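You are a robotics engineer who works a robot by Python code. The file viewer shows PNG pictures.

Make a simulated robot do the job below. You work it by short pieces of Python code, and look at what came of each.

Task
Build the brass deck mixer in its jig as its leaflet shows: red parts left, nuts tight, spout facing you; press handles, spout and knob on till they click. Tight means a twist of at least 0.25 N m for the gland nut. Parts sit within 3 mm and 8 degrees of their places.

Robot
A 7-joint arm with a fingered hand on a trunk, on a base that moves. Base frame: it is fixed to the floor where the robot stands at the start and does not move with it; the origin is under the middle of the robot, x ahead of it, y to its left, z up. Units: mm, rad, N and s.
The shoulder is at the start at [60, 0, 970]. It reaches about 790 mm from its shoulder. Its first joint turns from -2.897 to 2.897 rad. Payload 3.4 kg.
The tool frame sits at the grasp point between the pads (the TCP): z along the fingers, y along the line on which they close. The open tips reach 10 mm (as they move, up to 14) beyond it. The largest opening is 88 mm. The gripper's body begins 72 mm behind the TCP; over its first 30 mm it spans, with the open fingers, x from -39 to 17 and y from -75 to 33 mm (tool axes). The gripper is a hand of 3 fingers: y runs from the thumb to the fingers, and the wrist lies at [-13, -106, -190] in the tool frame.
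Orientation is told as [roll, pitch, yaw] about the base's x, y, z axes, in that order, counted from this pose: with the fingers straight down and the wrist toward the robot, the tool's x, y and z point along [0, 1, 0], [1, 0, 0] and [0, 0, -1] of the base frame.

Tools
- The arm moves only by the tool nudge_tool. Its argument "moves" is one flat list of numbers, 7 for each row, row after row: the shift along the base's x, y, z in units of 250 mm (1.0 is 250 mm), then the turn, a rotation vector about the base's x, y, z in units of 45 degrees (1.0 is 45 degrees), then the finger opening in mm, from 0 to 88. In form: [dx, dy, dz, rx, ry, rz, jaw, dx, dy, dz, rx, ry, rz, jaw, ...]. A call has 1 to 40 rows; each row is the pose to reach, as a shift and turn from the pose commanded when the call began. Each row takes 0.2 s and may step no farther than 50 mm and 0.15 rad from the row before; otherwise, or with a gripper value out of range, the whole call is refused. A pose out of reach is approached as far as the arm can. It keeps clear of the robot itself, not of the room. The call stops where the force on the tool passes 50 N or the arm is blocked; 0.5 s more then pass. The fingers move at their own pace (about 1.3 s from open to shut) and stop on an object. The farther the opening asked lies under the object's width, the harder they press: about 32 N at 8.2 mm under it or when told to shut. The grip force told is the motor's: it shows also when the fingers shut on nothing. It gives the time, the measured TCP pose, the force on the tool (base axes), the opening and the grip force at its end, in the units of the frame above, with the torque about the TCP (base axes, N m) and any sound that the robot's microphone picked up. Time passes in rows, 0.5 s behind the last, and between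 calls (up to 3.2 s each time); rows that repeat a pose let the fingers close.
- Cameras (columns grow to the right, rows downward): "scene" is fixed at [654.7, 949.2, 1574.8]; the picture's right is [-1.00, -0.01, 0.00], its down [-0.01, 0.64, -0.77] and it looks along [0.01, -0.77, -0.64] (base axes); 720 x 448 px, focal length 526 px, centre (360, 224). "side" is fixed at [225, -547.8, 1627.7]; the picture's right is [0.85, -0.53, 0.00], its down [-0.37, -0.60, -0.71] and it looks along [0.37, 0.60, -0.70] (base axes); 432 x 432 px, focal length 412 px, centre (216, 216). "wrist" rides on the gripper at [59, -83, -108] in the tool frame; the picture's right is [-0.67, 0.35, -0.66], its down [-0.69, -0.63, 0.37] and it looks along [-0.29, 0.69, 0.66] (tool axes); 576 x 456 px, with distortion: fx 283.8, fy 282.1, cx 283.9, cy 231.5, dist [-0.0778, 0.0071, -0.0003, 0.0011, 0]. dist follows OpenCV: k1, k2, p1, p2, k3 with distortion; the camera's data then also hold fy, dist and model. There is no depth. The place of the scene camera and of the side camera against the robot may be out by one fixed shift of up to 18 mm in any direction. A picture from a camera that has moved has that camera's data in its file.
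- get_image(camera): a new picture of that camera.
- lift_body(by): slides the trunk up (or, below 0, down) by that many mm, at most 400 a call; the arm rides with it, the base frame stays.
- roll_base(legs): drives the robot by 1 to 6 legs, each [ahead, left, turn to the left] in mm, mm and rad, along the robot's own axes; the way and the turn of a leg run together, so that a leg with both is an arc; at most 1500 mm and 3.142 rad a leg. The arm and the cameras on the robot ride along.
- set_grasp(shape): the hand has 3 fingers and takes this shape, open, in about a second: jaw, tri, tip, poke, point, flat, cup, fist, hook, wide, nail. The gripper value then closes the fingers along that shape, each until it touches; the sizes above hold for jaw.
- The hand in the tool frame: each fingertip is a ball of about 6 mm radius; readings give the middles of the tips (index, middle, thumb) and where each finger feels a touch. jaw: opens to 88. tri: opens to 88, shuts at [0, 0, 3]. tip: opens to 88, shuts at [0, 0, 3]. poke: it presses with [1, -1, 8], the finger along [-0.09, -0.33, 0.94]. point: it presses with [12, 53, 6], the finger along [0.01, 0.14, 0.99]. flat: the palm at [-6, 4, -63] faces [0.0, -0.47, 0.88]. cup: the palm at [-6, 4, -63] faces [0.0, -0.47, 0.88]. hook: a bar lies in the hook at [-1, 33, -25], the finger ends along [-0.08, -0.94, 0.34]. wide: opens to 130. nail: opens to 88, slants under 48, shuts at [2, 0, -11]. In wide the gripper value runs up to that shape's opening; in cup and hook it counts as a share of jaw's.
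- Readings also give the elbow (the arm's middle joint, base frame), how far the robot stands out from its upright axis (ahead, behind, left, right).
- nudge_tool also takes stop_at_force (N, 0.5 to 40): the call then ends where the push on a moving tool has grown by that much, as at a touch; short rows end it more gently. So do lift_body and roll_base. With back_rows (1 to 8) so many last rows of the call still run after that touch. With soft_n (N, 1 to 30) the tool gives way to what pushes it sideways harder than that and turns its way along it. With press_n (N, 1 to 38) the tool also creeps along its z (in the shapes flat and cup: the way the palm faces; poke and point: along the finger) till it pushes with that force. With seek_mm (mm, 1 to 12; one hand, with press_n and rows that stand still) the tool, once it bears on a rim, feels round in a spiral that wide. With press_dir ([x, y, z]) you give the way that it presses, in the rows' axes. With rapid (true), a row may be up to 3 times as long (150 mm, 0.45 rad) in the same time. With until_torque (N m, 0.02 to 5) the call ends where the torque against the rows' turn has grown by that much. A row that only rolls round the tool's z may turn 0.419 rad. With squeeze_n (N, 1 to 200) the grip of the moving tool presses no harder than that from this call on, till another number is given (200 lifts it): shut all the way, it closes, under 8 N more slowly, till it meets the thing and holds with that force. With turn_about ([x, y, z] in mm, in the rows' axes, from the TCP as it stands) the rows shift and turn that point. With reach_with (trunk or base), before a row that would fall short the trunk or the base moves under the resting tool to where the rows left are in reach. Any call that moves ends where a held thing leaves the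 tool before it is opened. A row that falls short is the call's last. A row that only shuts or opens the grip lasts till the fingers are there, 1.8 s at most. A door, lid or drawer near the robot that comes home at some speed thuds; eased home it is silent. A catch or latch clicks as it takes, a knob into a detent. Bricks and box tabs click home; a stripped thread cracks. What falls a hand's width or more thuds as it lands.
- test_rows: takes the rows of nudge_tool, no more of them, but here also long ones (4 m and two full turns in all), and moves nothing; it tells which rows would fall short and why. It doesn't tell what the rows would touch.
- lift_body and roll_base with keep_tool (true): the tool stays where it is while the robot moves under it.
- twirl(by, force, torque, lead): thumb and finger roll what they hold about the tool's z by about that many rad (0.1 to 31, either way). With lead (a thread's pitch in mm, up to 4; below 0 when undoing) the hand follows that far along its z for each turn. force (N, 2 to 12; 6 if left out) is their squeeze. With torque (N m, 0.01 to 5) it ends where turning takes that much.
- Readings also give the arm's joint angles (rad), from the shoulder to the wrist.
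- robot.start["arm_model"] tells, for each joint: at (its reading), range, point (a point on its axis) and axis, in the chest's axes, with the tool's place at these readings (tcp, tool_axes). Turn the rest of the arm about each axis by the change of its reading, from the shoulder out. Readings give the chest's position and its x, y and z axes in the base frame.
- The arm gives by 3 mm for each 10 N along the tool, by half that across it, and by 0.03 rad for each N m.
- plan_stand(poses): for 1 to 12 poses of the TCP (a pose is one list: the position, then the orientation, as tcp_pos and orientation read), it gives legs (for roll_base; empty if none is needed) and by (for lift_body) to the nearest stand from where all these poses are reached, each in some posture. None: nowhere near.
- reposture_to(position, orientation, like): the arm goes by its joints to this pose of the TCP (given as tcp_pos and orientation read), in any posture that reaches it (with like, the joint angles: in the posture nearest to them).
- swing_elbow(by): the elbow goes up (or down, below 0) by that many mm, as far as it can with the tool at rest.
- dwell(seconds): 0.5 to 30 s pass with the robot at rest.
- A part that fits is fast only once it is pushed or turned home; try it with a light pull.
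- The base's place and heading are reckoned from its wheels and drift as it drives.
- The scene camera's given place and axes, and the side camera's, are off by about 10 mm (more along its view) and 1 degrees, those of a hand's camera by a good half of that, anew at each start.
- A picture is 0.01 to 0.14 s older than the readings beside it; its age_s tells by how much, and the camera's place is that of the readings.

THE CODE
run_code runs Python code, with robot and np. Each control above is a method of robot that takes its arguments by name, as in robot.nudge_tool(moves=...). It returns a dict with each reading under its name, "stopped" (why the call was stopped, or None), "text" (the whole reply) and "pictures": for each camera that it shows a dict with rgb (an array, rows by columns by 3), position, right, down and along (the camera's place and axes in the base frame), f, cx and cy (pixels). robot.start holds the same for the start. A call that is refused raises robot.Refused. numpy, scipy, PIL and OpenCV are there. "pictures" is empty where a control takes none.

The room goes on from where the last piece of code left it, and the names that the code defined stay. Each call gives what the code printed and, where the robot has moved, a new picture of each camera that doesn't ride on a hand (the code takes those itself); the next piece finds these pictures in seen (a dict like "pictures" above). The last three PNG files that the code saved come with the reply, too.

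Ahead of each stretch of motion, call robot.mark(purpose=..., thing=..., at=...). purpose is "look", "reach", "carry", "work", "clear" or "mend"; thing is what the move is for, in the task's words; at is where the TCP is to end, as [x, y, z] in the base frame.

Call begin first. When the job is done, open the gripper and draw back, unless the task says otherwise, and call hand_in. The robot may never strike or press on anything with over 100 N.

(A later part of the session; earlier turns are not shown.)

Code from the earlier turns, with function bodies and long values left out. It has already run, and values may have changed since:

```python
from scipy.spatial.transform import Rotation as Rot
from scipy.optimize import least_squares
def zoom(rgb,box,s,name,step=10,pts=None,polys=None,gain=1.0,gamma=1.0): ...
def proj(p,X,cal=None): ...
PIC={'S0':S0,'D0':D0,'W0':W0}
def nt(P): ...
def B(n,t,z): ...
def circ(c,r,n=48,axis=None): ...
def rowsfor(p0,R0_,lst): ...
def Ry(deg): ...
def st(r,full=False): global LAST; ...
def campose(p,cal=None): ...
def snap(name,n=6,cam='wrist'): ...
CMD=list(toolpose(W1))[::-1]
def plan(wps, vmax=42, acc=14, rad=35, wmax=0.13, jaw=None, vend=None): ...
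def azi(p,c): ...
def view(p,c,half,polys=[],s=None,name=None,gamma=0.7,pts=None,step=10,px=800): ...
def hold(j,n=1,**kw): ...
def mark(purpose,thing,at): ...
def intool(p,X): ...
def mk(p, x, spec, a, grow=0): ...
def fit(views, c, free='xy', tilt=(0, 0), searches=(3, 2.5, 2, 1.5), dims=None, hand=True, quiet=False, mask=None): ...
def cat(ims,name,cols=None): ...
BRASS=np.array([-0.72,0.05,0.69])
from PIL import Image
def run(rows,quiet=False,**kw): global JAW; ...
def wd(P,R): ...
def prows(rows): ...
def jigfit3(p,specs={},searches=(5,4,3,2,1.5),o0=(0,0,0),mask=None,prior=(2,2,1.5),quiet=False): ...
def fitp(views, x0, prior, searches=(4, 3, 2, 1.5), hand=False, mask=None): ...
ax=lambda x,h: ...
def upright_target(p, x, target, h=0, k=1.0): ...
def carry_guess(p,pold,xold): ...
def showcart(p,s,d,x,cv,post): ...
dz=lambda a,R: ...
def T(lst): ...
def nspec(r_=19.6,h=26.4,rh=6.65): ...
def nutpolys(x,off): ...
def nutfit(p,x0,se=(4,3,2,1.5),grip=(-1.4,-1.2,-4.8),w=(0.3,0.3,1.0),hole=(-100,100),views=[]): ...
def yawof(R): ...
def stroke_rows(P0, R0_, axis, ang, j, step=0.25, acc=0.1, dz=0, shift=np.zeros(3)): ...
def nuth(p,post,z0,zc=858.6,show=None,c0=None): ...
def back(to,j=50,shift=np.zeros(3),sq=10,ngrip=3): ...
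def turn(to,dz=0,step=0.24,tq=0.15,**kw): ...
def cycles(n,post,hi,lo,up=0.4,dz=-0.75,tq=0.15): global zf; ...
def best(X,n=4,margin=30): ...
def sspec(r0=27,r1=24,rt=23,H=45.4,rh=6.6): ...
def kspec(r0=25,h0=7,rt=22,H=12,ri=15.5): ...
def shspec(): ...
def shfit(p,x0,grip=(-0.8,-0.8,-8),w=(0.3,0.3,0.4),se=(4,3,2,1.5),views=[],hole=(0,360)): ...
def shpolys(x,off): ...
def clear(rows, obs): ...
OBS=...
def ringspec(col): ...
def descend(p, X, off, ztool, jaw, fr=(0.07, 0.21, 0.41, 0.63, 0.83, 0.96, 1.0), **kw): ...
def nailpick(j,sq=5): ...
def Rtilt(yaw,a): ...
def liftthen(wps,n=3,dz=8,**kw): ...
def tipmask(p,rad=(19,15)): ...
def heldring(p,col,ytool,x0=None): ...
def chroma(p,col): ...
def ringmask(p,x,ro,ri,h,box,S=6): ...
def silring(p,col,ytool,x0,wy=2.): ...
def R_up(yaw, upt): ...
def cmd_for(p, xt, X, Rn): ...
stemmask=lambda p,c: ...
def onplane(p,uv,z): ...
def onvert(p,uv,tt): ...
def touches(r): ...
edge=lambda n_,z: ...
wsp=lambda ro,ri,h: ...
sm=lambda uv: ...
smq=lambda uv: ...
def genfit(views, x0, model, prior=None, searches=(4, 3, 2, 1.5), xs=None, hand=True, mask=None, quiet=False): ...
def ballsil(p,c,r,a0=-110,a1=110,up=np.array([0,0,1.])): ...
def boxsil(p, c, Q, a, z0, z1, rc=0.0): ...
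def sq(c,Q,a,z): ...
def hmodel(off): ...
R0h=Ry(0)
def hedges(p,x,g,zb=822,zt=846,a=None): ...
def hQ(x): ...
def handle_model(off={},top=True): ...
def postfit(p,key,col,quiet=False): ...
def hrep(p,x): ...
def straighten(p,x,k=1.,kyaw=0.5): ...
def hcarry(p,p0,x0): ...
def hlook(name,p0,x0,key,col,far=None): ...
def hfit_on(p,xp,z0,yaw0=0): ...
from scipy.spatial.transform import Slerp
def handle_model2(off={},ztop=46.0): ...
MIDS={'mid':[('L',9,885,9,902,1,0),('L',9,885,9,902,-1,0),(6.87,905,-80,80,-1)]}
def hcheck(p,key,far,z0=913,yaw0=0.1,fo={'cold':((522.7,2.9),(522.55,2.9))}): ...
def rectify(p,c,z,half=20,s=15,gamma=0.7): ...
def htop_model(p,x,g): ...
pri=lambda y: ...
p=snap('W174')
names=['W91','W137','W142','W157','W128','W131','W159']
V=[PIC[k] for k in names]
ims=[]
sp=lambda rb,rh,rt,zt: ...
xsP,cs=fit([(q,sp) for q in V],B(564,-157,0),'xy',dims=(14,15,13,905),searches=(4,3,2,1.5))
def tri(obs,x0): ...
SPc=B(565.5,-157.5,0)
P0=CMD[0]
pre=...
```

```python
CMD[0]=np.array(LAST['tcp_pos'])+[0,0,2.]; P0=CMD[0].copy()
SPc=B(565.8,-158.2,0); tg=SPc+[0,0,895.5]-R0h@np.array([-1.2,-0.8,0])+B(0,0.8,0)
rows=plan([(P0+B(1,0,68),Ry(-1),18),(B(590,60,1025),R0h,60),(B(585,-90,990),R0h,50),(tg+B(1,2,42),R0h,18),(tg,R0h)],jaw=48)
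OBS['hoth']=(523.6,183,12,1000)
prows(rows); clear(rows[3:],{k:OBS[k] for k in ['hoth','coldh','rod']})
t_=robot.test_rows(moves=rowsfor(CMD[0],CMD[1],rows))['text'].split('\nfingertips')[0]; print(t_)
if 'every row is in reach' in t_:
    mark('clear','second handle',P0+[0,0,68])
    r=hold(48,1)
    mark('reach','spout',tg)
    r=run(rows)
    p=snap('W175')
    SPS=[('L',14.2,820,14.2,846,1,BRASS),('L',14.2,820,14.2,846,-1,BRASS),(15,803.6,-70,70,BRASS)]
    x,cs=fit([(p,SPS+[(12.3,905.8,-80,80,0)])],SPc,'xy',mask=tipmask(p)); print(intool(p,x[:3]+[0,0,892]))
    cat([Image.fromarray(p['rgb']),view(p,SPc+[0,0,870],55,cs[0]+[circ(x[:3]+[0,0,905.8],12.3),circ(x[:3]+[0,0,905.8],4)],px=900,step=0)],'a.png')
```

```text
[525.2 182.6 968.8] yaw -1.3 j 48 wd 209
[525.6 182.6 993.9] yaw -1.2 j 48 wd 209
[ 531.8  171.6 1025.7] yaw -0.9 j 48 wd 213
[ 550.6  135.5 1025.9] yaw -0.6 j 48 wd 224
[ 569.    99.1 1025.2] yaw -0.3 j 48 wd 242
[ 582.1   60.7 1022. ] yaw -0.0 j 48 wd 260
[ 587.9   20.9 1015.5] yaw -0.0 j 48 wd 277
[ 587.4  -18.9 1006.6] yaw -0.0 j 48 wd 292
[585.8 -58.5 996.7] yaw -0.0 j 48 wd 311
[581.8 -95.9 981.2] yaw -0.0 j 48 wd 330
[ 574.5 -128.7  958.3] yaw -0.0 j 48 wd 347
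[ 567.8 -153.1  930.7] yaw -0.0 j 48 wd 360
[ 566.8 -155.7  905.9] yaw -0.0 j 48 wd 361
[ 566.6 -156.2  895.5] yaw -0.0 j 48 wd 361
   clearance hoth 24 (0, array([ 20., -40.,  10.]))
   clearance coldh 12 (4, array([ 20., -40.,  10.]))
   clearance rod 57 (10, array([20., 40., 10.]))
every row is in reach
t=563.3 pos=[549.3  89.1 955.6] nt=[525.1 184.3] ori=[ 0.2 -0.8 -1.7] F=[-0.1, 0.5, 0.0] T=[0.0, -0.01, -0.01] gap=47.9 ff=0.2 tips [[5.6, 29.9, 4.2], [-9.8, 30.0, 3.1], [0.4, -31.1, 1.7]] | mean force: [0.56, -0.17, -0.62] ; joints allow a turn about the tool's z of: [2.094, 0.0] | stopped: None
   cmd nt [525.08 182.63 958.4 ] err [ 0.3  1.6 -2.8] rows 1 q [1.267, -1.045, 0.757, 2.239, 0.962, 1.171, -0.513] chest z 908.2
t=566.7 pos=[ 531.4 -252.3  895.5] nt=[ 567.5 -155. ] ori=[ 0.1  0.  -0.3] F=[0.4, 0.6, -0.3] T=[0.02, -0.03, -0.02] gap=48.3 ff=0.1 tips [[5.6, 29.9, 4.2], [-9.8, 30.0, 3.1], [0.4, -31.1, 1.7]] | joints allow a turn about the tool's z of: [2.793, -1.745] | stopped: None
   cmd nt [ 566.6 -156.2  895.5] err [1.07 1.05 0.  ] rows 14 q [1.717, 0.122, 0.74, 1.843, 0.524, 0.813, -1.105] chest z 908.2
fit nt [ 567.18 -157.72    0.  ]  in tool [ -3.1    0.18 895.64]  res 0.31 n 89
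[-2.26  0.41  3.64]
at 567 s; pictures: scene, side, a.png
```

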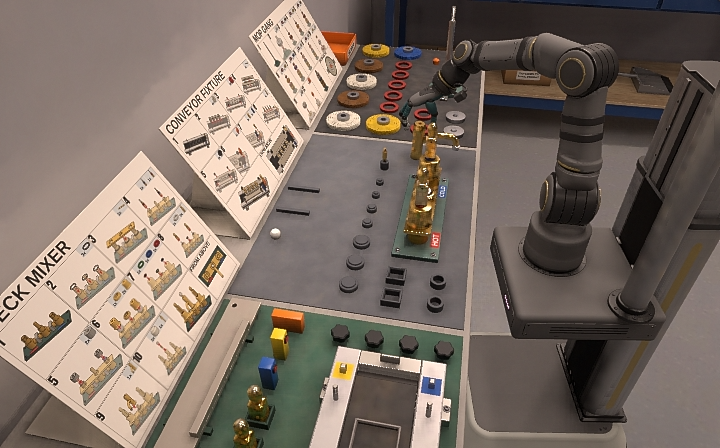

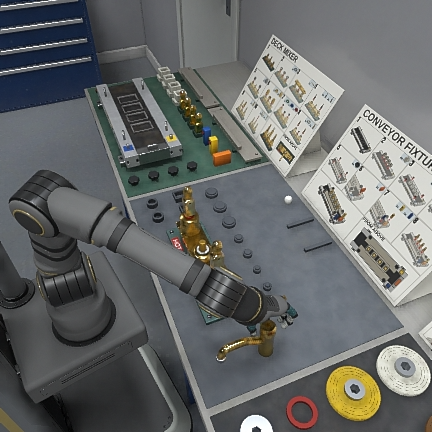

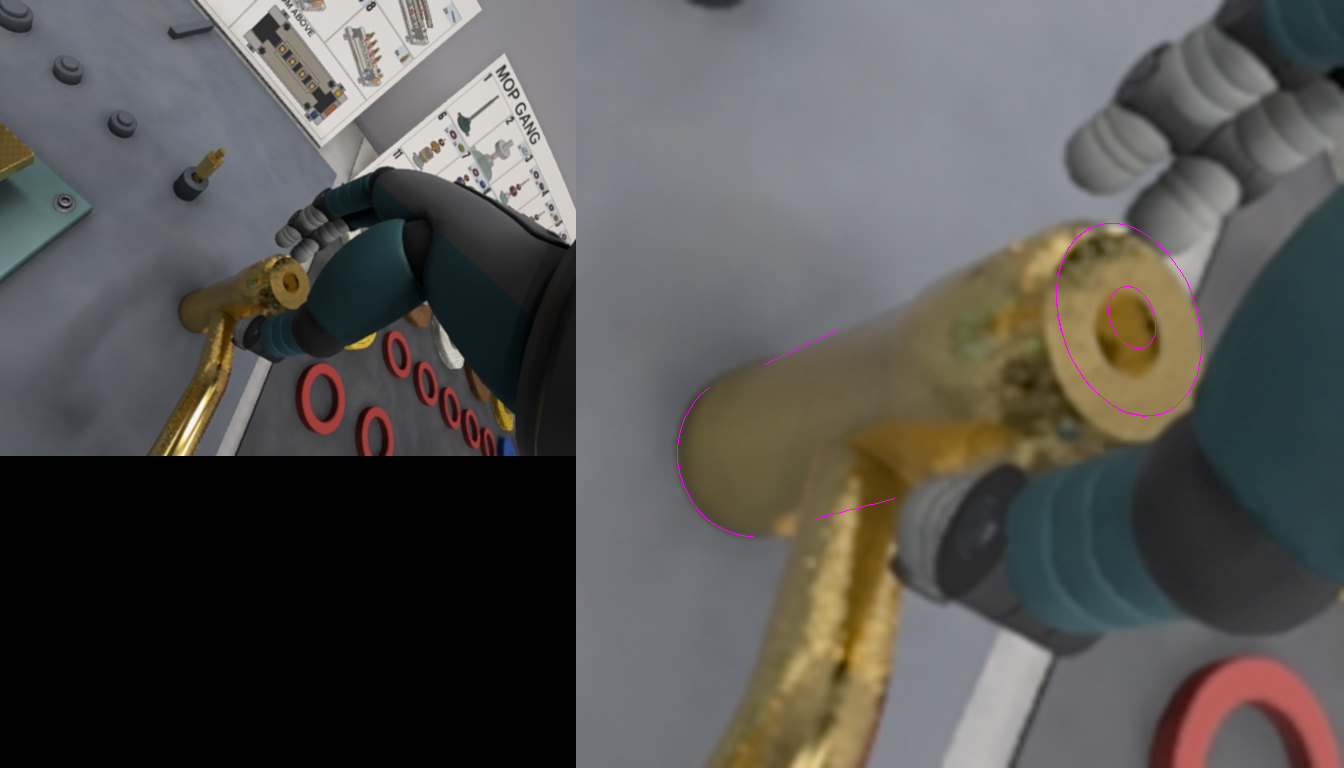

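```python
xf=x.copy()
TOP=lambda rt,rh:[(rt,0,-100,100,-1),(rt,0,120,200,0),(rh,0,-90,90,1),(rh,0,100,260,1)]
xt_,cs=fit([(p,TOP)],B(565.3,-158.3,905.8),'xy',dims=(13,5.3),searches=(3,2,1.5),mask=tipmask(p))
view(p,xt_[:3],24,cs[0],px=700,step=0,name='a.png')
e=intool(p,xt_[:3]-[0,0,13]); print(e)
P1=CMD[0]+R0h[:,0]*(e[0]+1.3)+R0h[:,1]*(e[1]+0.8)
r=run([(P1,R0h,42),(P1,R0h,0)],squeeze_n=20)
p=snap('W176')
xt2,cs=fit([(p,TOP(*xt_[5:]))],xt_[:3],'xy',searches=(3,2,1.5),mask=tipmask(p))
xf2,cs2=fit([(p,SPS)],xf[:3],'xy',mask=tipmask(p))
view(p,SPc+[0,0,870],55,cs[0]+cs2[0],px=900,step=0,name='b.png')
```

```text
fit nt [ 564.72 -158.13  905.8 ]  in tool [ -2.67  -2.04 -10.16] dims [13.38  5.4 ] res 0.14 n 120
[-2.68 -2.05  2.84]
t=568.7 pos=[ 529.9 -254.2  896.2] nt=[ 566.3 -157.1] ori=[ 0.1  0.  -0.3] F=[-0.4, -0.4, -0.8] T=[0.03, -0.02, -0.05] gap=26.6 ff=16.3 tips [[5.0, 16.2, 3.0], [-9.0, 16.9, 1.8], [-0.5, -19.9, 2.1]] | touch: [[4.0, 14.6, 3.4], [-6.7, 14.1, 3.4], [-1.5, -15.7, 2.4]] ; joints allow a turn about the tool's z of: [2.793, -1.745] | stopped: None
   cmd nt [ 565.35 -157.58  895.5 ] err [1.04 0.29 0.7 ] rows 2 q [1.721, 0.127, 0.737, 1.838, 0.522, 0.817, -1.108] chest z 908.2
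fit nt [ 564.63 -157.64  905.8 ]  in tool [ -0.64  -1.04 -10.05]  res 0.13 n 112
fit nt [ 567.56 -156.44    0.  ]  in tool [ -0.42   1.42 895.76]  res 0.24 n 62
at 569 s; pictures: scene, side, a.png, b.png
```

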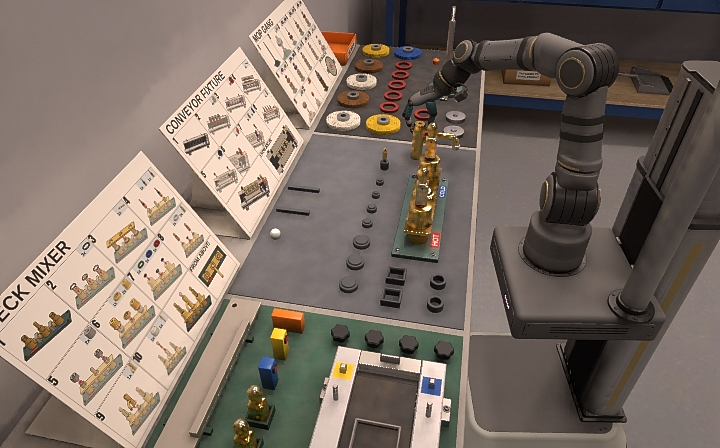

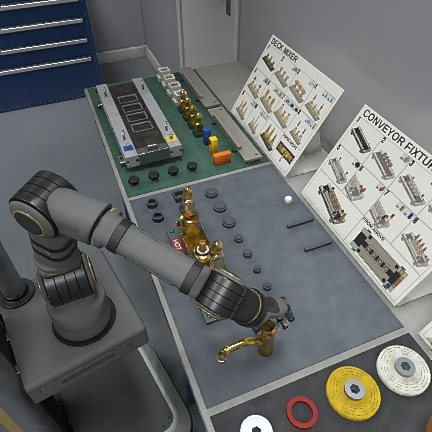

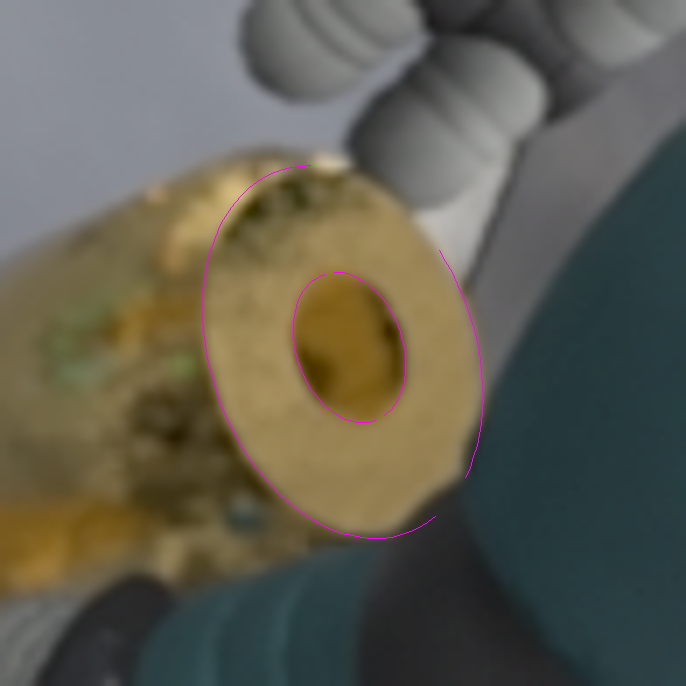

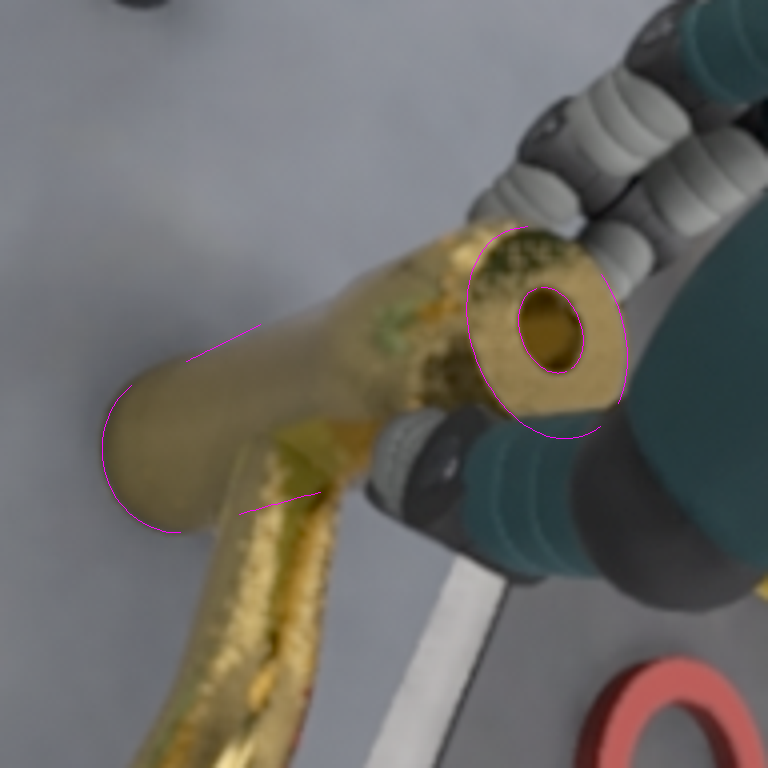

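```python
mark('carry','spout',B(524,94,969))
P0=CMD[0].copy()
r=run([(P0+[0,0,z],R0h,0) for z in (4,13,25,37,45)],stop_at_force=18) if False else run([(P0+[0,0,z],R0h,0) for z in (4,13,25,37,45)])
p0=p; p=snap('W177'); sS=snap('S31',cam='scene'); sD=snap('D31',cam='side')
SPD=[('L',14.2,16,14.2,44,1,BRASS),('L',14.2,16,14.2,30,-1,BRASS),(15,0,-80,70,BRASS),(13.38,102.2,-100,60,-1),(5.4,102.2,-90,90,1),(5.4,102.2,100,260,1)]
ax0=(xt2[:3]-(xf2[:3]+[0,0,803.6])); ax0/=np.linalg.norm(ax0); x0=np.array(list(xf2[:3]+[0,0,803.6])+list(np.cross([0,0,1],ax0)[:2]))
def spfit(p,g,far=[]):
    tc=touches(LAST)
    return fitp([(p,SPD)]+far,g,lambda y:np.array([(intool(p,ax(y,89))[1]+0.9)*2]),searches=(4,3,2,1.5),hand=True,mask=tipmask(p))
x,cs=spfit(p,carry_guess(p,p0,x0)); print('top in tool',intool(p,ax(x,102.2)))
cat([view(p,x[:3]+[0,0,60],60,cs[0],px=800,step=0),view(sS,x[:3]+B(-30,0,30),85,px=500,step=0),view(sD,x[:3]+B(-30,0,30),85,px=500,step=0)],'a.png')
```

```text
t=570.2 pos=[ 530.2 -255.3  941.4] nt=[ 566.8 -158.1] ori=[ 0.1 -0.1 -0.3] F=[0.4, -0.9, -4.9] T=[-0.02, -0.14, 0.01] gap=22.5 ff=20.2 tips [[5.6, 17.2, 3.1], [-9.3, 16.9, 2.6], [-0.5, -19.9, 2.1]] | touch: [[5.5, 13.9, 2.2], [-7.3, 14.3, 2.6], [-0.2, -15.5, 2.2]] ; joints allow a turn about the tool's z of: [2.094, -1.571] | stopped: None
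   cmd nt [ 565.35 -157.58  940.5 ] err [ 1.34 -0.81  0.9 ] rows 5 q [1.71, 0.084, 0.716, 1.726, 0.506, 0.949, -1.038] chest z 908.2
fitp nt [ 571.53 -155.27  849.33] tilt(nt) [-3.87 -2.03] in tool [ 2.89  5.04 92.61] res 0.11 n 148 prior [0.51]
top in tool [-0.63 -1.49 -9.32]
at 570 s; pictures: scene, side, a.png
```

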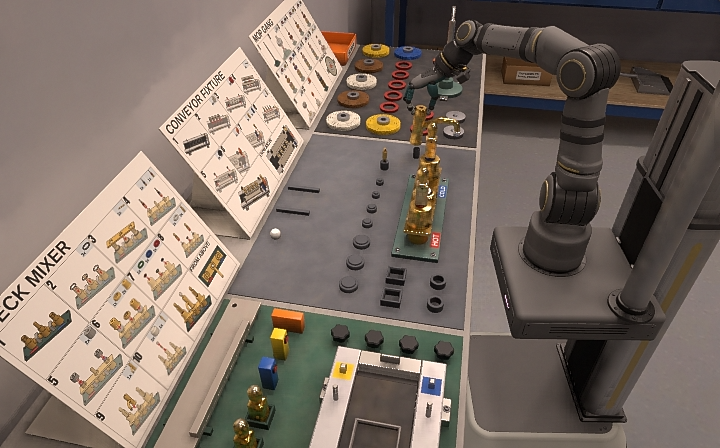

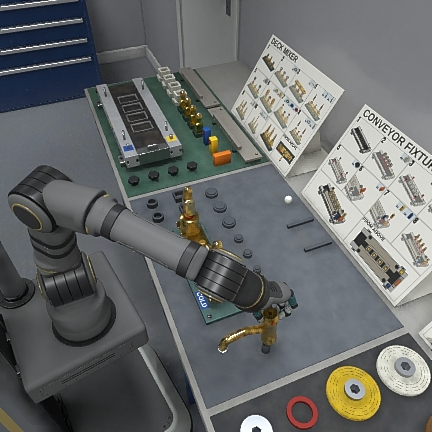

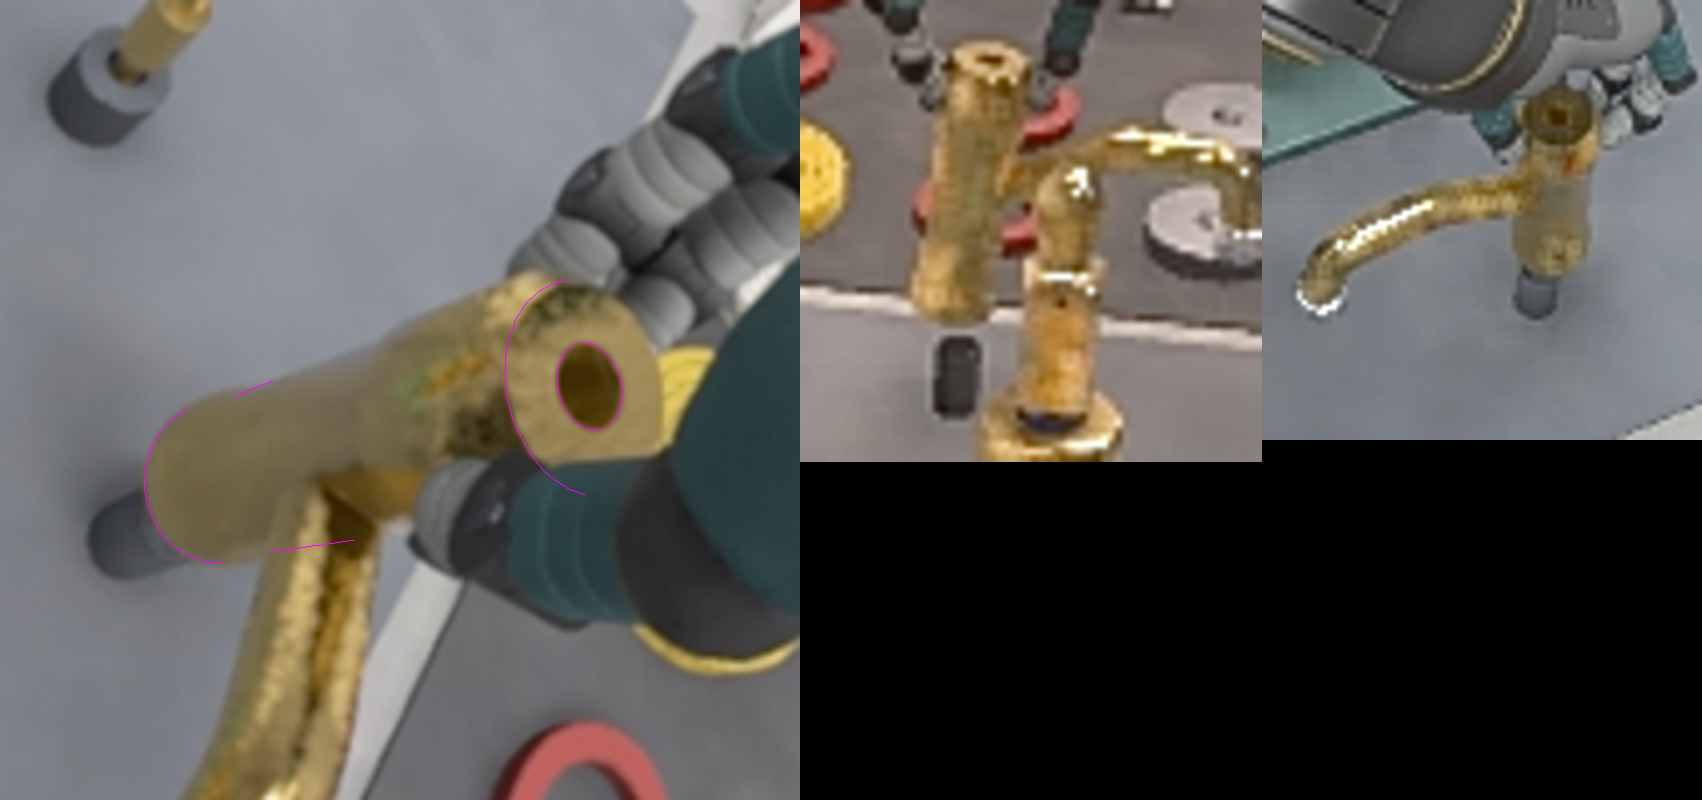

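```python
nz=Rot.from_rotvec([x[3],x[4],0]).apply([0,0,1.]); Rn=Rot.from_rotvec(np.cross(nz,[0,0,1.])).as_matrix()@CMD[1]
xt=intool(p,x[:3]); tgt=B(523.4,92.3,914)-Rn@xt
P0=CMD[0].copy()
rows=plan([(P0+B(8,6,55),Rn,40),(B(672,-55,1012),Rn,60),(B(668,92,1016),Rn,65),(tgt+B(22,0,8),Rn,15),(tgt,Rn)],vmax=36,acc=8)
prows(rows)
Q0=Rot.from_rotvec([x[3],x[4],0]).as_matrix()
body=[(B(0,0,z),15) for z in np.arange(8,100,8)]+[(B(*v),8.5) for a,b in [((-13,0,50),(-49,0,76)),((-49,0,76),(-92,0,68)),((-92,0,68),(-99,0,42))] for v in np.linspace(a,b,6)]
bt=[(intool(p,x[:3]+Q0@v),r_) for v,r_ in body]
for k in ['coldh','hoth','coldsh','rod']:
    n_,t_,r_,z_=OBS[k]; r_=max(r_,16) if k.endswith('h') else r_; m=(1e9,0)
    for i,(P,R,j) in enumerate(rows):
        for v,rr in bt:
            b=nt(P+R@v); dh=np.hypot(b[0]-n_,b[1]-t_)-r_; dv=b[2]-z_; dd=(np.hypot(dh,dv) if dh>0 and dv>0 else max(dh,dv))-rr
            m=min(m,(dd,i))
    print(k,np.round(m))
clear(rows,{k:OBS[k] for k in ['coldh','hoth']})
print(robot.test_rows(moves=rowsfor(CMD[0],CMD[1],rows+[(tgt-[0,0,z],Rn,0) for z in (15,30,48)]))['text'].split('\nfingertips')[0])
```

```text
[ 566.4 -156.8  947.7] yaw -0.0 j 0 wd 361
[ 569.1 -154.7  963.9] yaw -0.0 j 0 wd 363
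[ 577.9 -146.7  985.4] yaw -0.1 j 0 wd 365
[ 598.8 -126.6  999.7] yaw -0.1 j 0 wd 368
[ 624. -102. 1004.] yaw -0.1 j 0 wd 373
[ 647.3  -75.6 1008. ] yaw -0.1 j 0 wd 380
[ 663.2  -44.3 1011.1] yaw -0.1 j 0 wd 380
[ 670.1   -9.6 1013.1] yaw -0.1 j 0 wd 374
[ 669.8   25.8 1014.2] yaw -0.1 j 0 wd 364
[ 663.3   60.4 1015.1] yaw -0.1 j 0 wd 352
[ 639.6   85.8 1015.5] yaw -0.1 j 0 wd 326
[ 605.1   92.4 1015.4] yaw -0.1 j 0 wd 291
[ 572.2   92.5 1015. ] yaw -0.1 j 0 wd 258
[ 547.4   92.7 1013.6] yaw -0.1 j 0 wd 233
[ 531.5   92.7 1009.3] yaw -0.1 j 0 wd 217
[ 524.6   92.7 1006.8] yaw -0.1 j 0 wd 211
coldh [24.  7.]
hoth [60. 15.]
coldsh [52.  7.]
rod [40.  4.]
   clearance coldh 55 (12, array([-24., -40.,  10.]))
   clearance hoth 60 (12, array([ 20., -40.,  10.]))
every row is in reach
at 570 s; pictures: scene, side
```

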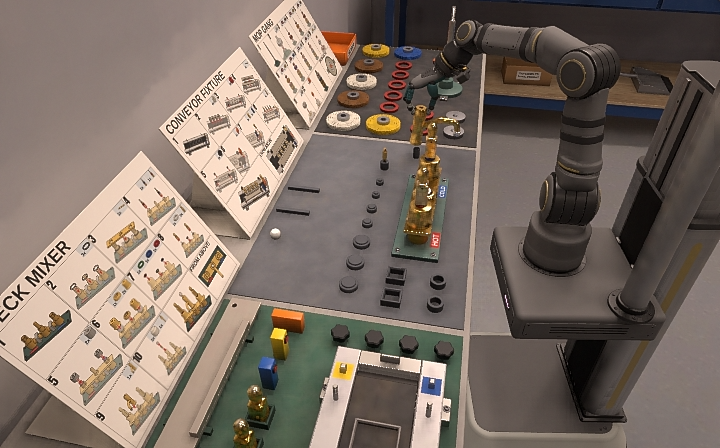

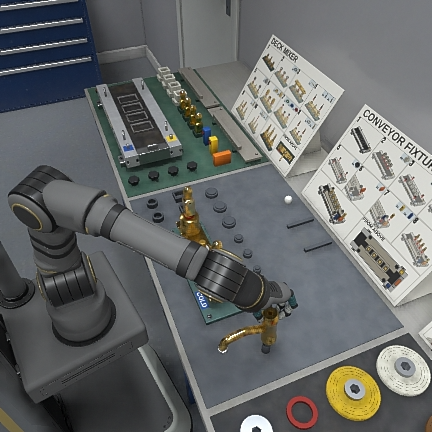

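```python
tgt=tgt+[0,0,2]
rows=plan([(P0+B(8,6,55),Rn,40),(B(672,-55,1012),Rn,60),(B(668,92,1018),Rn,65),(tgt+B(22,0,7),Rn,15),(tgt,Rn)],vmax=36,acc=8)
r=run(rows)
p0=p; x0=x.copy(); p=snap('W178'); sS=snap('S32',cam='scene'); sD=snap('D32',cam='side')
x,cs=spfit(p,carry_guess(p,p0,x0)); print('top in tool',intool(p,ax(x,102.2)))
cat([Image.fromarray(p['rgb']),view(p,x[:3]+[0,0,40],60,cs[0],px=800,step=0),view(sS,x[:3]+B(-30,0,20),85,px=600,step=0),view(sD,x[:3]+B(-30,0,20),85,px=600,step=0)],'a.png',2)
```

```text
t=573.9 pos=[ 532.2   -1.4 1007.2] nt=[524.2  92.2] ori=[-1.9  3.7 -0.4] F=[-0.1, 0.3, -5.0] T=[-0.02, -0.11, 0.01] gap=21.9 ff=19.8 tips [[5.6, 17.2, 3.1], [-9.3, 16.9, 2.6], [0.3, -19.9, 2.3]] | touch: [[5.0, 14.1, 2.7], [-8.3, 14.1, 3.2], [-0.1, -16.3, 2.4]] ; joints allow a turn about the tool's z of: [0.0, -2.094] | stopped: None
   cmd nt [ 524.63   92.69 1008.78] err [-0.55 -0.44 -1.58] rows 16 q [1.065, -0.625, 0.485, 2.023, 0.51, 1.15, -0.492] chest z 908.2
fitp nt [520.38  92.51 913.76] tilt(nt) [ 1.68 -0.63] in tool [ 3.46  2.11 93.61] res 0.22 n 122 prior [-0.25]
top in tool [-1.1  -1.49 -8.43]
at 574 s; pictures: scene, side, a.png
```

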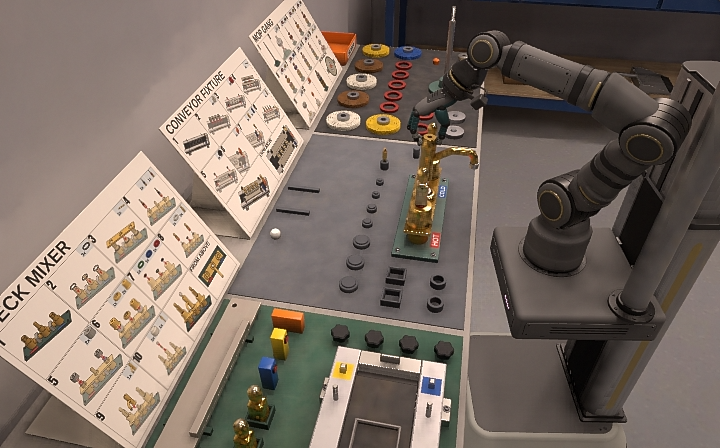

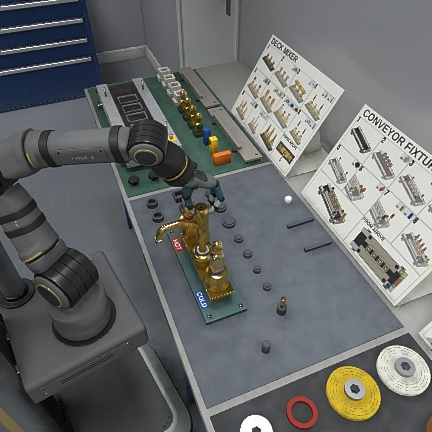

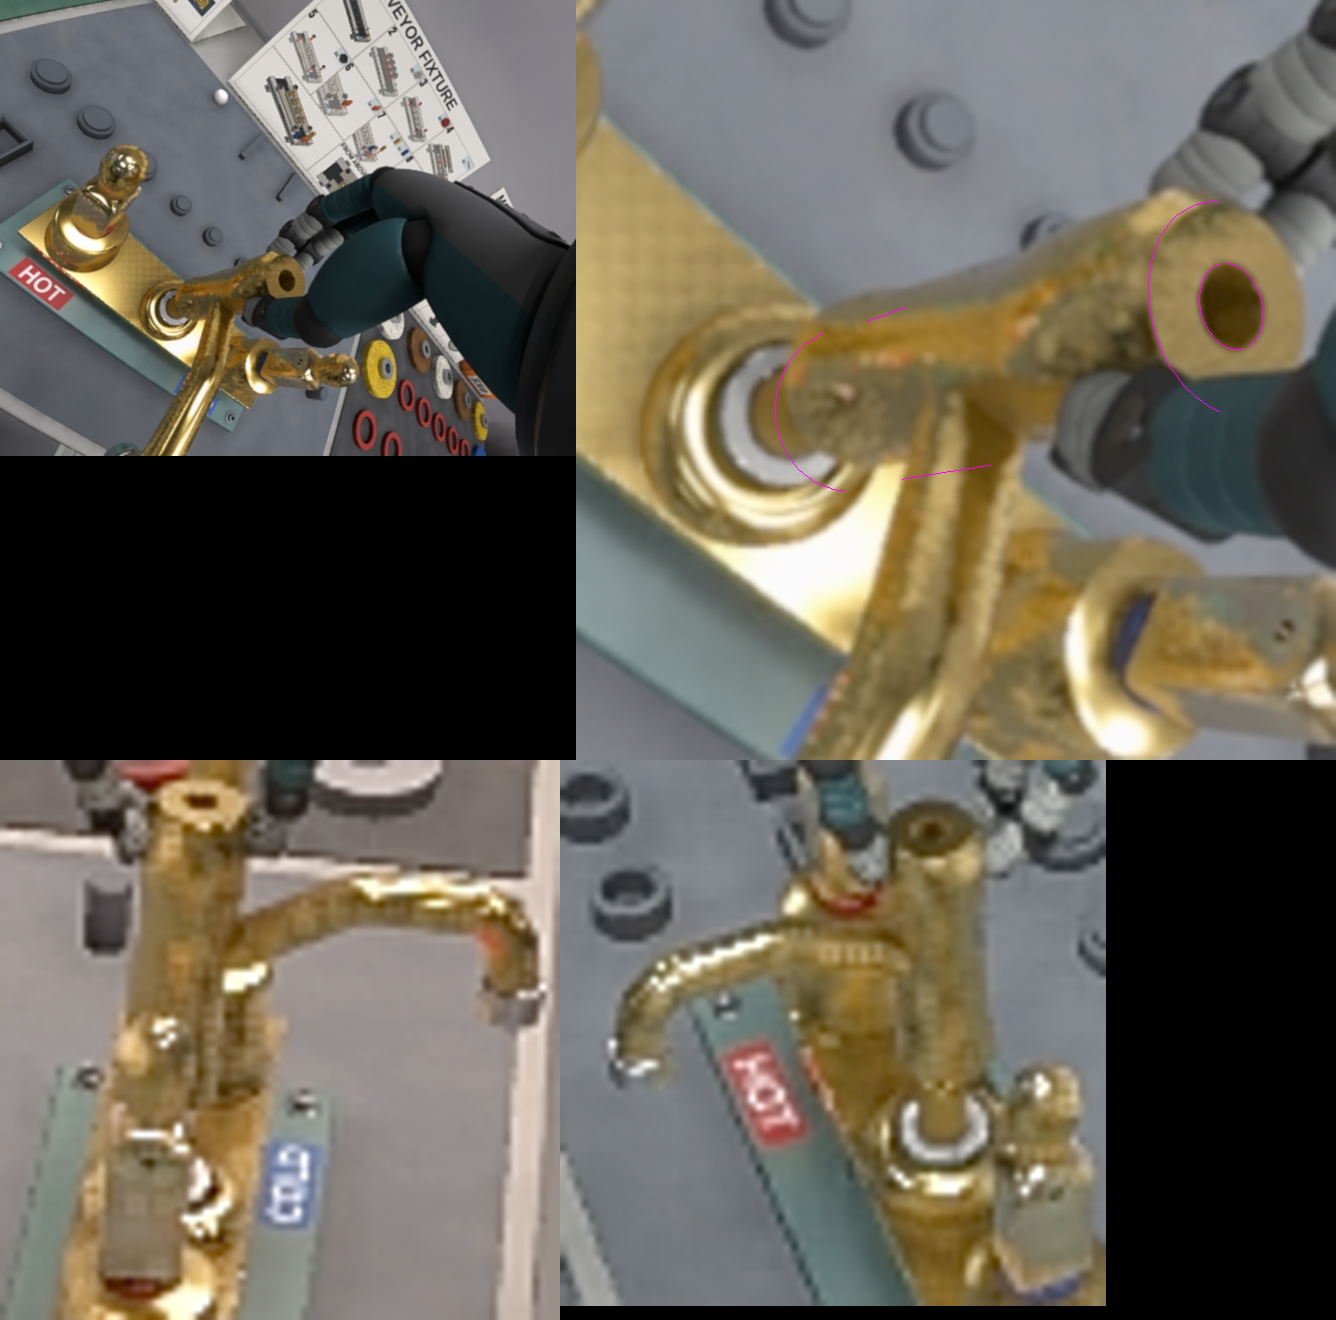

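```python
def spmodel(off={}):
    def m(q,x,g):
        y=np.array(list(x[:3]+off.get(q['name'],0))+list(x[3:5])); a=azi(q,y[:3])
        if q['cam']=='wrist': sp=[('L',14.2,22,14.2,70,-SIDE,BRASS),('L',15,1,15,12,SIDE,1),(15,0,*ARC,1),(13.38,102.2,-100,60,-1),(5.4,102.2,-90,90,1),(5.4,102.2,100,260,1)]
        elif q['cam']=='side': sp=[('L',14.2,18,14.2,78,1,BRASS),(5.4,102.2,-180,180,1)]
        else: sp=[('L',14.2,30,14.2,78,1,0),('L',14.2,62,14.2,78,-1,0)]
        return list(zip(mk(q,y,sp,a,g),[s[-1] for s in sp]))
    return m
g=carry_guess(p,p0,x0); top=ax(x,102.2); ft=g[:3]+B(3,0,0); nz=(top-ft)/np.linalg.norm(top-ft); g=np.array(list(top-nz*102.2)+list(np.cross([0,0,1],nz)[:2]))
# which side is which
c_=mk(p,g,[('L',14.2,22,14.2,70,1,0),('L',14.2,22,14.2,70,-1,0)],azi(p,g[:3])); SIDE=1 if proj(p,c_[0])[:,1].mean()>proj(p,c_[1])[:,1].mean() else -1
ARC=(15,85) if SIDE==1 else (-85,-15); print(SIDE)
pri=lambda y:np.array([(intool(p,ax(y,89))[1]+0.9)*1.5])
x=genfit([p],g,spmodel(),pri,xs=[1,1,1,0.01,0.01],mask=tipmask,quiet=True,searches=(3,2,1.5))
def sprep(p,x):
    nz=Rot.from_rotvec([x[3],x[4],0]).apply([0,0,1.]); print('foot',nt(x[:3]),'tilt',np.degrees(nt(nz)[:2]),'top',nt(ax(x,102.2)),'foot in tool',intool(p,x[:3]),'top in tool',intool(p,ax(x,102.2)))
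sprep(p,x)
WS=[(14.7,876.3,-100,100,-1),(9.4,876.3,-80,80,1)]
xw,cw=fit([(p,WS)],B(523.3,92.3,0),'xy',searches=(3,2,1.5))
jigfit3(p,{},searches=(3,2,1.5),o0=B(0.3,-1,0)); print(nt(p['post']['mid']))
xwD,cwD=fit([(sD,[(14.7,876.3,-110,110,-1),(9.4,876.3,-90,90,1)])],B(523.3,92.3,0),'xy',searches=(3,2))
offs={sD['name']:xwD[:3]-xw[:3]}; sm_=spmodel(offs)
cat([view(p,x[:3]+[0,0,40],60,[C for C,_ in sm_(p,x,0)]+cw[0],px=1000,step=0),view(sD,x[:3]+[0,0,30],70,[C for C,_ in sm_(sD,x,0)]+cwD[0]+mk(sD,np.array(list(x[:3]+offs[sD['name']])+list(x[3:5])),[(15,0,-90,90,0),('L',14.2,18,14.2,78,-1,0)],azi(sD,x[:3])),px=800,step=0)],'a.png')
```

```text
1
foot [525.21  94.22 913.9 ] tilt [-1.07 -1.57] top [ 523.3    91.43 1016.04] foot in tool [ 5.19  6.91 93.1 ] top in tool [-1.06 -1.58 -8.56]
fit nt [524.17  91.76   0.  ]  in tool [  33.56   64.91 1004.71]  res 0.25 n 92
jig offset nt [ 0.66 -1.06 -0.97] yaw 0.39 res 0.22 n 77 tool rel. jig [ 523.66   93.25 1008.34] cmd [ 524.63   92.69 1008.78]
[523.94  92.12  -0.97]
fit nt [523.87  93.36   0.  ]    res 0.12 n 102
at 574 s; pictures: a.png
```

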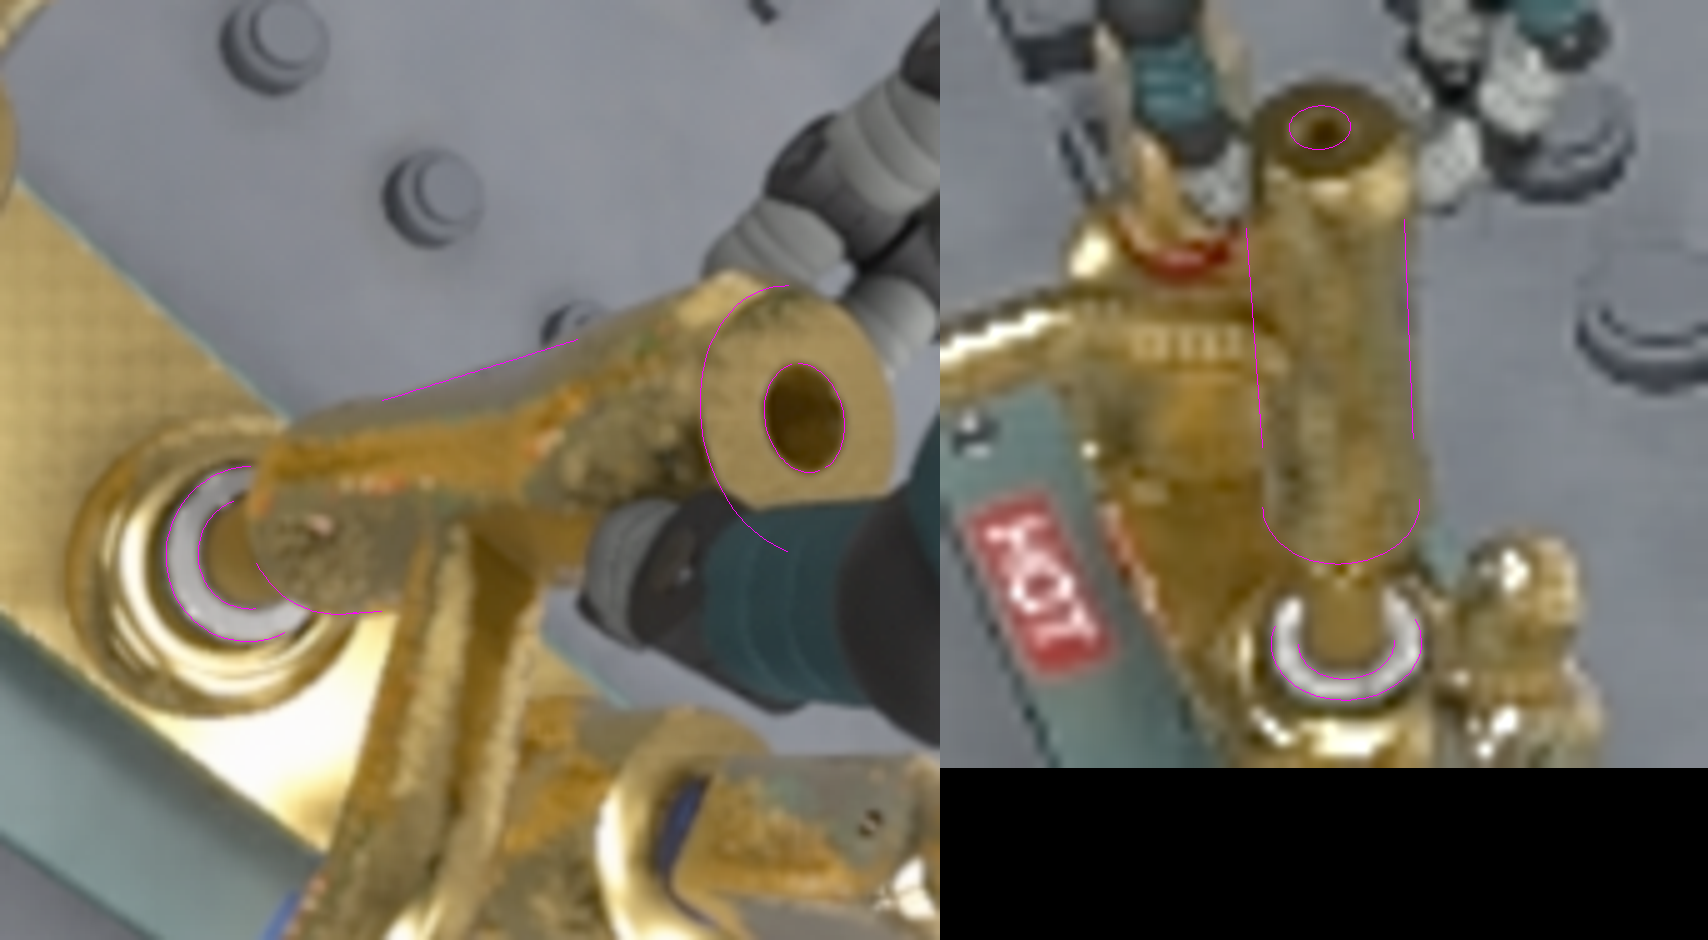

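```python
NZ=np.array([B(-13,0,50.7),B(-49,0,75.8),B(-92,0,67.7),B(-99.4,0,46.3)])
def nozzle(x,yaw=0,off=0): return x[:3]+off+NZ@(Rot.from_rotvec([x[3],x[4],0])*Rot.from_euler('z',np.radians(yaw))).as_matrix().T
ov=lambda off:[(nozzle(x,a,off),c_) for a,c_ in ((0,(255,0,255)),(5,(0,255,255)),(-5,(255,255,0)))]
cat([view(p,x[:3]+B(-40,0,65),50,ov(0),px=700,step=0),view(sD,x[:3]+B(-55,0,60),65,ov(offs[sD['name']]),px=600,step=0),view(sS,x[:3]+B(-55,0,60),65,ov(B(-1.3,1,0)),px=600,step=0)],'a.png')
```

```text
at 574 s; pictures: a.png
```

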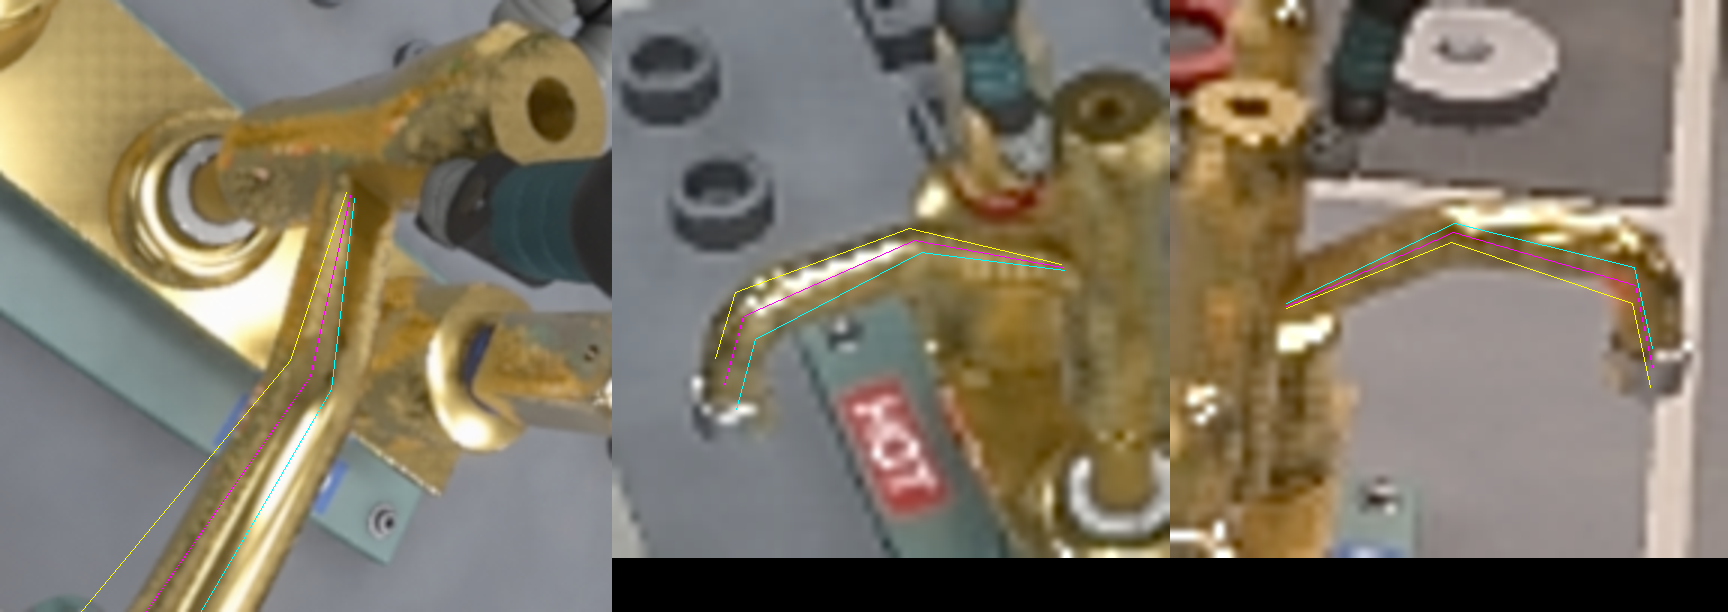

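```python
q=PIC['W176']; xq0=np.array(list(xf2[:3]+[0,0,803.6])+list(np.cross([0,0,1],ax0)[:2]))
def tube_sil(q,A,Bq,r,n=20):
    P=np.linspace(A,Bq,n); d=(Bq-A)/np.linalg.norm(Bq-A); v=campose(q)[1]-P; v-=np.outer(v@d,d); D=np.linalg.norm(v,axis=1)[:,None]; v/=D; w=np.cross(d,v)
    return [P+v*r*r/D+s*w*r*np.sqrt(1-(r/D)**2) for s in (1,-1)]
def nzmodel(xs_):
    def m(q,y,g):
        X=xs_[q['name']]; Rq=(Rot.from_rotvec([X[3],X[4],0])*Rot.from_euler('z',np.radians(y[0]))).as_matrix()
        A=X[:3]+Rq@B(-54,0,y[1]); Bq=X[:3]+Rq@B(-80,0,y[2]); return [(L,BRASS) for L in tube_sil(q,A,Bq,y[3]+g)]
    return m
XSP={'W176':xq0,'W175':np.array(list(xf[:3]+[0,0,803.6])+list(np.cross([0,0,1],(xt_[:3]-xf[:3]-[0,0,803.6])/102.2)[:2])),'W178':x,'W177':x0,'W91':xq0,'W157':xq0,'W128':xq0}
y0=genfit([PIC[k] for k in ('W176','W175','W91','W157','W128')],[0,75,72,7.5],nzmodel(XSP),xs=[1,1,1,0.5],searches=(8,5,3,2))
for k in ('W176','W177','W178'):
    y=genfit([PIC[k]],y0,nzmodel(XSP),prior=lambda y:(y[1:]-y0[1:])*30,xs=[1,1,1,0.5],searches=(8,5,3,2))
cat([view(PIC[k],XSP[k][:3]+B(-45,0,70),45,[C for C,_ in nzmodel(XSP)(PIC[k],yy,0)],px=600,step=0) for k,yy in (('W176',y0),('W91',y0),('W178',y))],'a.png')
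```

```text
genfit [-1.06 76.88 76.89  7.54] res 0.24 n 132
genfit [-0.12 76.88 76.89  7.54] res 0.12 n 46
genfit [ 1.2  76.88 76.89  7.53] res 0.31 n 46
genfit [ 1.47 76.88 76.89  7.53] res 0.23 n 47
at 574 s; pictures: a.png
```

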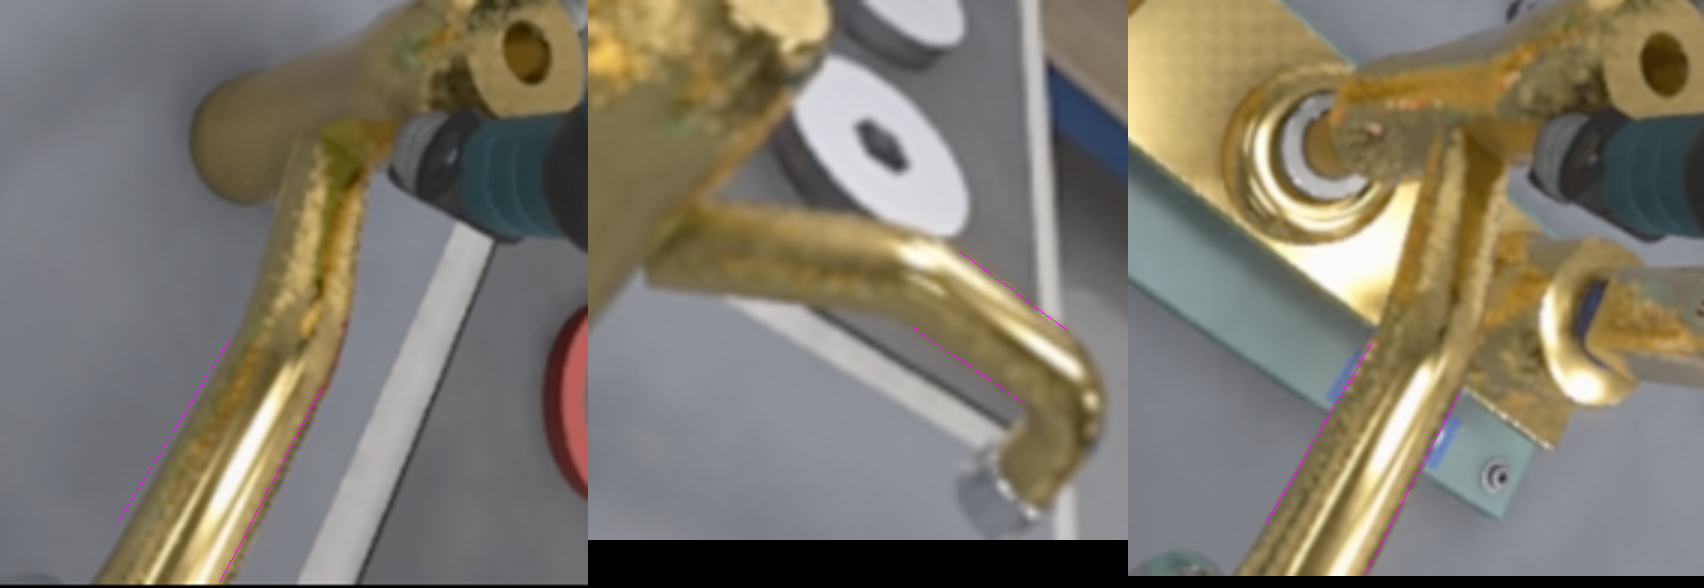

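```python
nz=Rot.from_rotvec([x[3],x[4],0]).apply([0,0,1.]); Rn=Rot.from_rotvec(np.cross(nz,[0,0,1.])+[0,0,np.radians(-1.3)]).as_matrix()@CMD[1]
xt=intool(p,x[:3]+B(0.3,-0.1,0)); sl=Slerp([0,1],Rot.from_matrix([CMD[1],Rn])); F0=x[:3]+B(0.3,-0.1,0); F1=B(524.1,91.9,0)
rows=[]
for f,z in ((0.55,912.5),(1,910),(1,906.5),(1,903),(1,899),(1,894.5),(1,890),(1,885.5),(1,881.5),(1,878),(1,875),(1,873)):
    Rf=sl(f).as_matrix(); rows.append((cmd_for(p,xt,(F0*(1-f)+F1*f)*[1,1,0]+[0,0,z],Rf),Rf,0))
t_=robot.test_rows(moves=rowsfor(CMD[0],CMD[1],rows))['text'].split('\nfingertips')[0]; print(t_)
if 'every row is in reach' in t_:
    mark('work','spout',rows[-1][0])
    r=run(rows,stop_at_force=9)
    CMD[1]=Rn
    p0=p; x0=x.copy(); p=snap('W179'); sS=snap('S33',cam='scene'); sD=snap('D33',cam='side')
    g=carry_guess(p,p0,x0); sprep(p,g)
    x=genfit([p],g,spmodel(),pri,xs=[1,1,1,0.01,0.01],mask=tipmask,quiet=True,searches=(3,2,1.5)); sprep(p,x)
    cat([view(p,x[:3]+[0,0,40],60,[C for C,_ in spmodel()(p,x,0)],px=900,step=0),view(sD,x[:3]+B(-25,0,40),80,px=800,step=0)],'a.png')
```

```text
every row is in reach
t=577.7 pos=[532.4  -1.6 972.9] nt=[524.4  92. ] ori=[-3.6  5.  -1.6] F=[0.9, 0.9, -3.4] T=[0.0, -0.1, -0.03] gap=22.5 ff=20.3 tips [[5.6, 17.2, 3.1], [-9.3, 16.9, 2.6], [0.3, -19.9, 2.3]] | touch: [[5.4, 14.3, 3.1], [-8.1, 14.0, 3.0], [0.0, -15.7, 2.1]] ; joints allow a turn about the tool's z of: [0.0, -2.269] ; heard: snap ; stopped in row 12: the force on the tool changed by as much as was asked; the commanded pose now lies on the row's line, as far along as the tool got | stopped: stopped in row 12: the force on the tool changed by as much as was asked; the commanded pose now lies on the row's line, as far along as the tool got
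   cmd nt [524.39  92.   972.9 ] err [0. 0. 0.] rows 12 q [0.658, -0.543, 0.295, 2.128, 0.218, 0.981, -0.246] chest z 908.4
foot [523.2   91.1  879.03] tilt [0.23 0.11] top [523.61  91.3  981.22] foot in tool [ 5.19  6.91 93.1 ] top in tool [-1.06 -1.58 -8.56]
foot [521.49  92.75 879.36] tilt [ 1.21 -0.75] top [523.65  91.42 981.53] foot in tool [ 6.78  5.13 92.82] top in tool [-0.95 -1.57 -8.87]
at 578 s; pictures: scene, side, a.png
```

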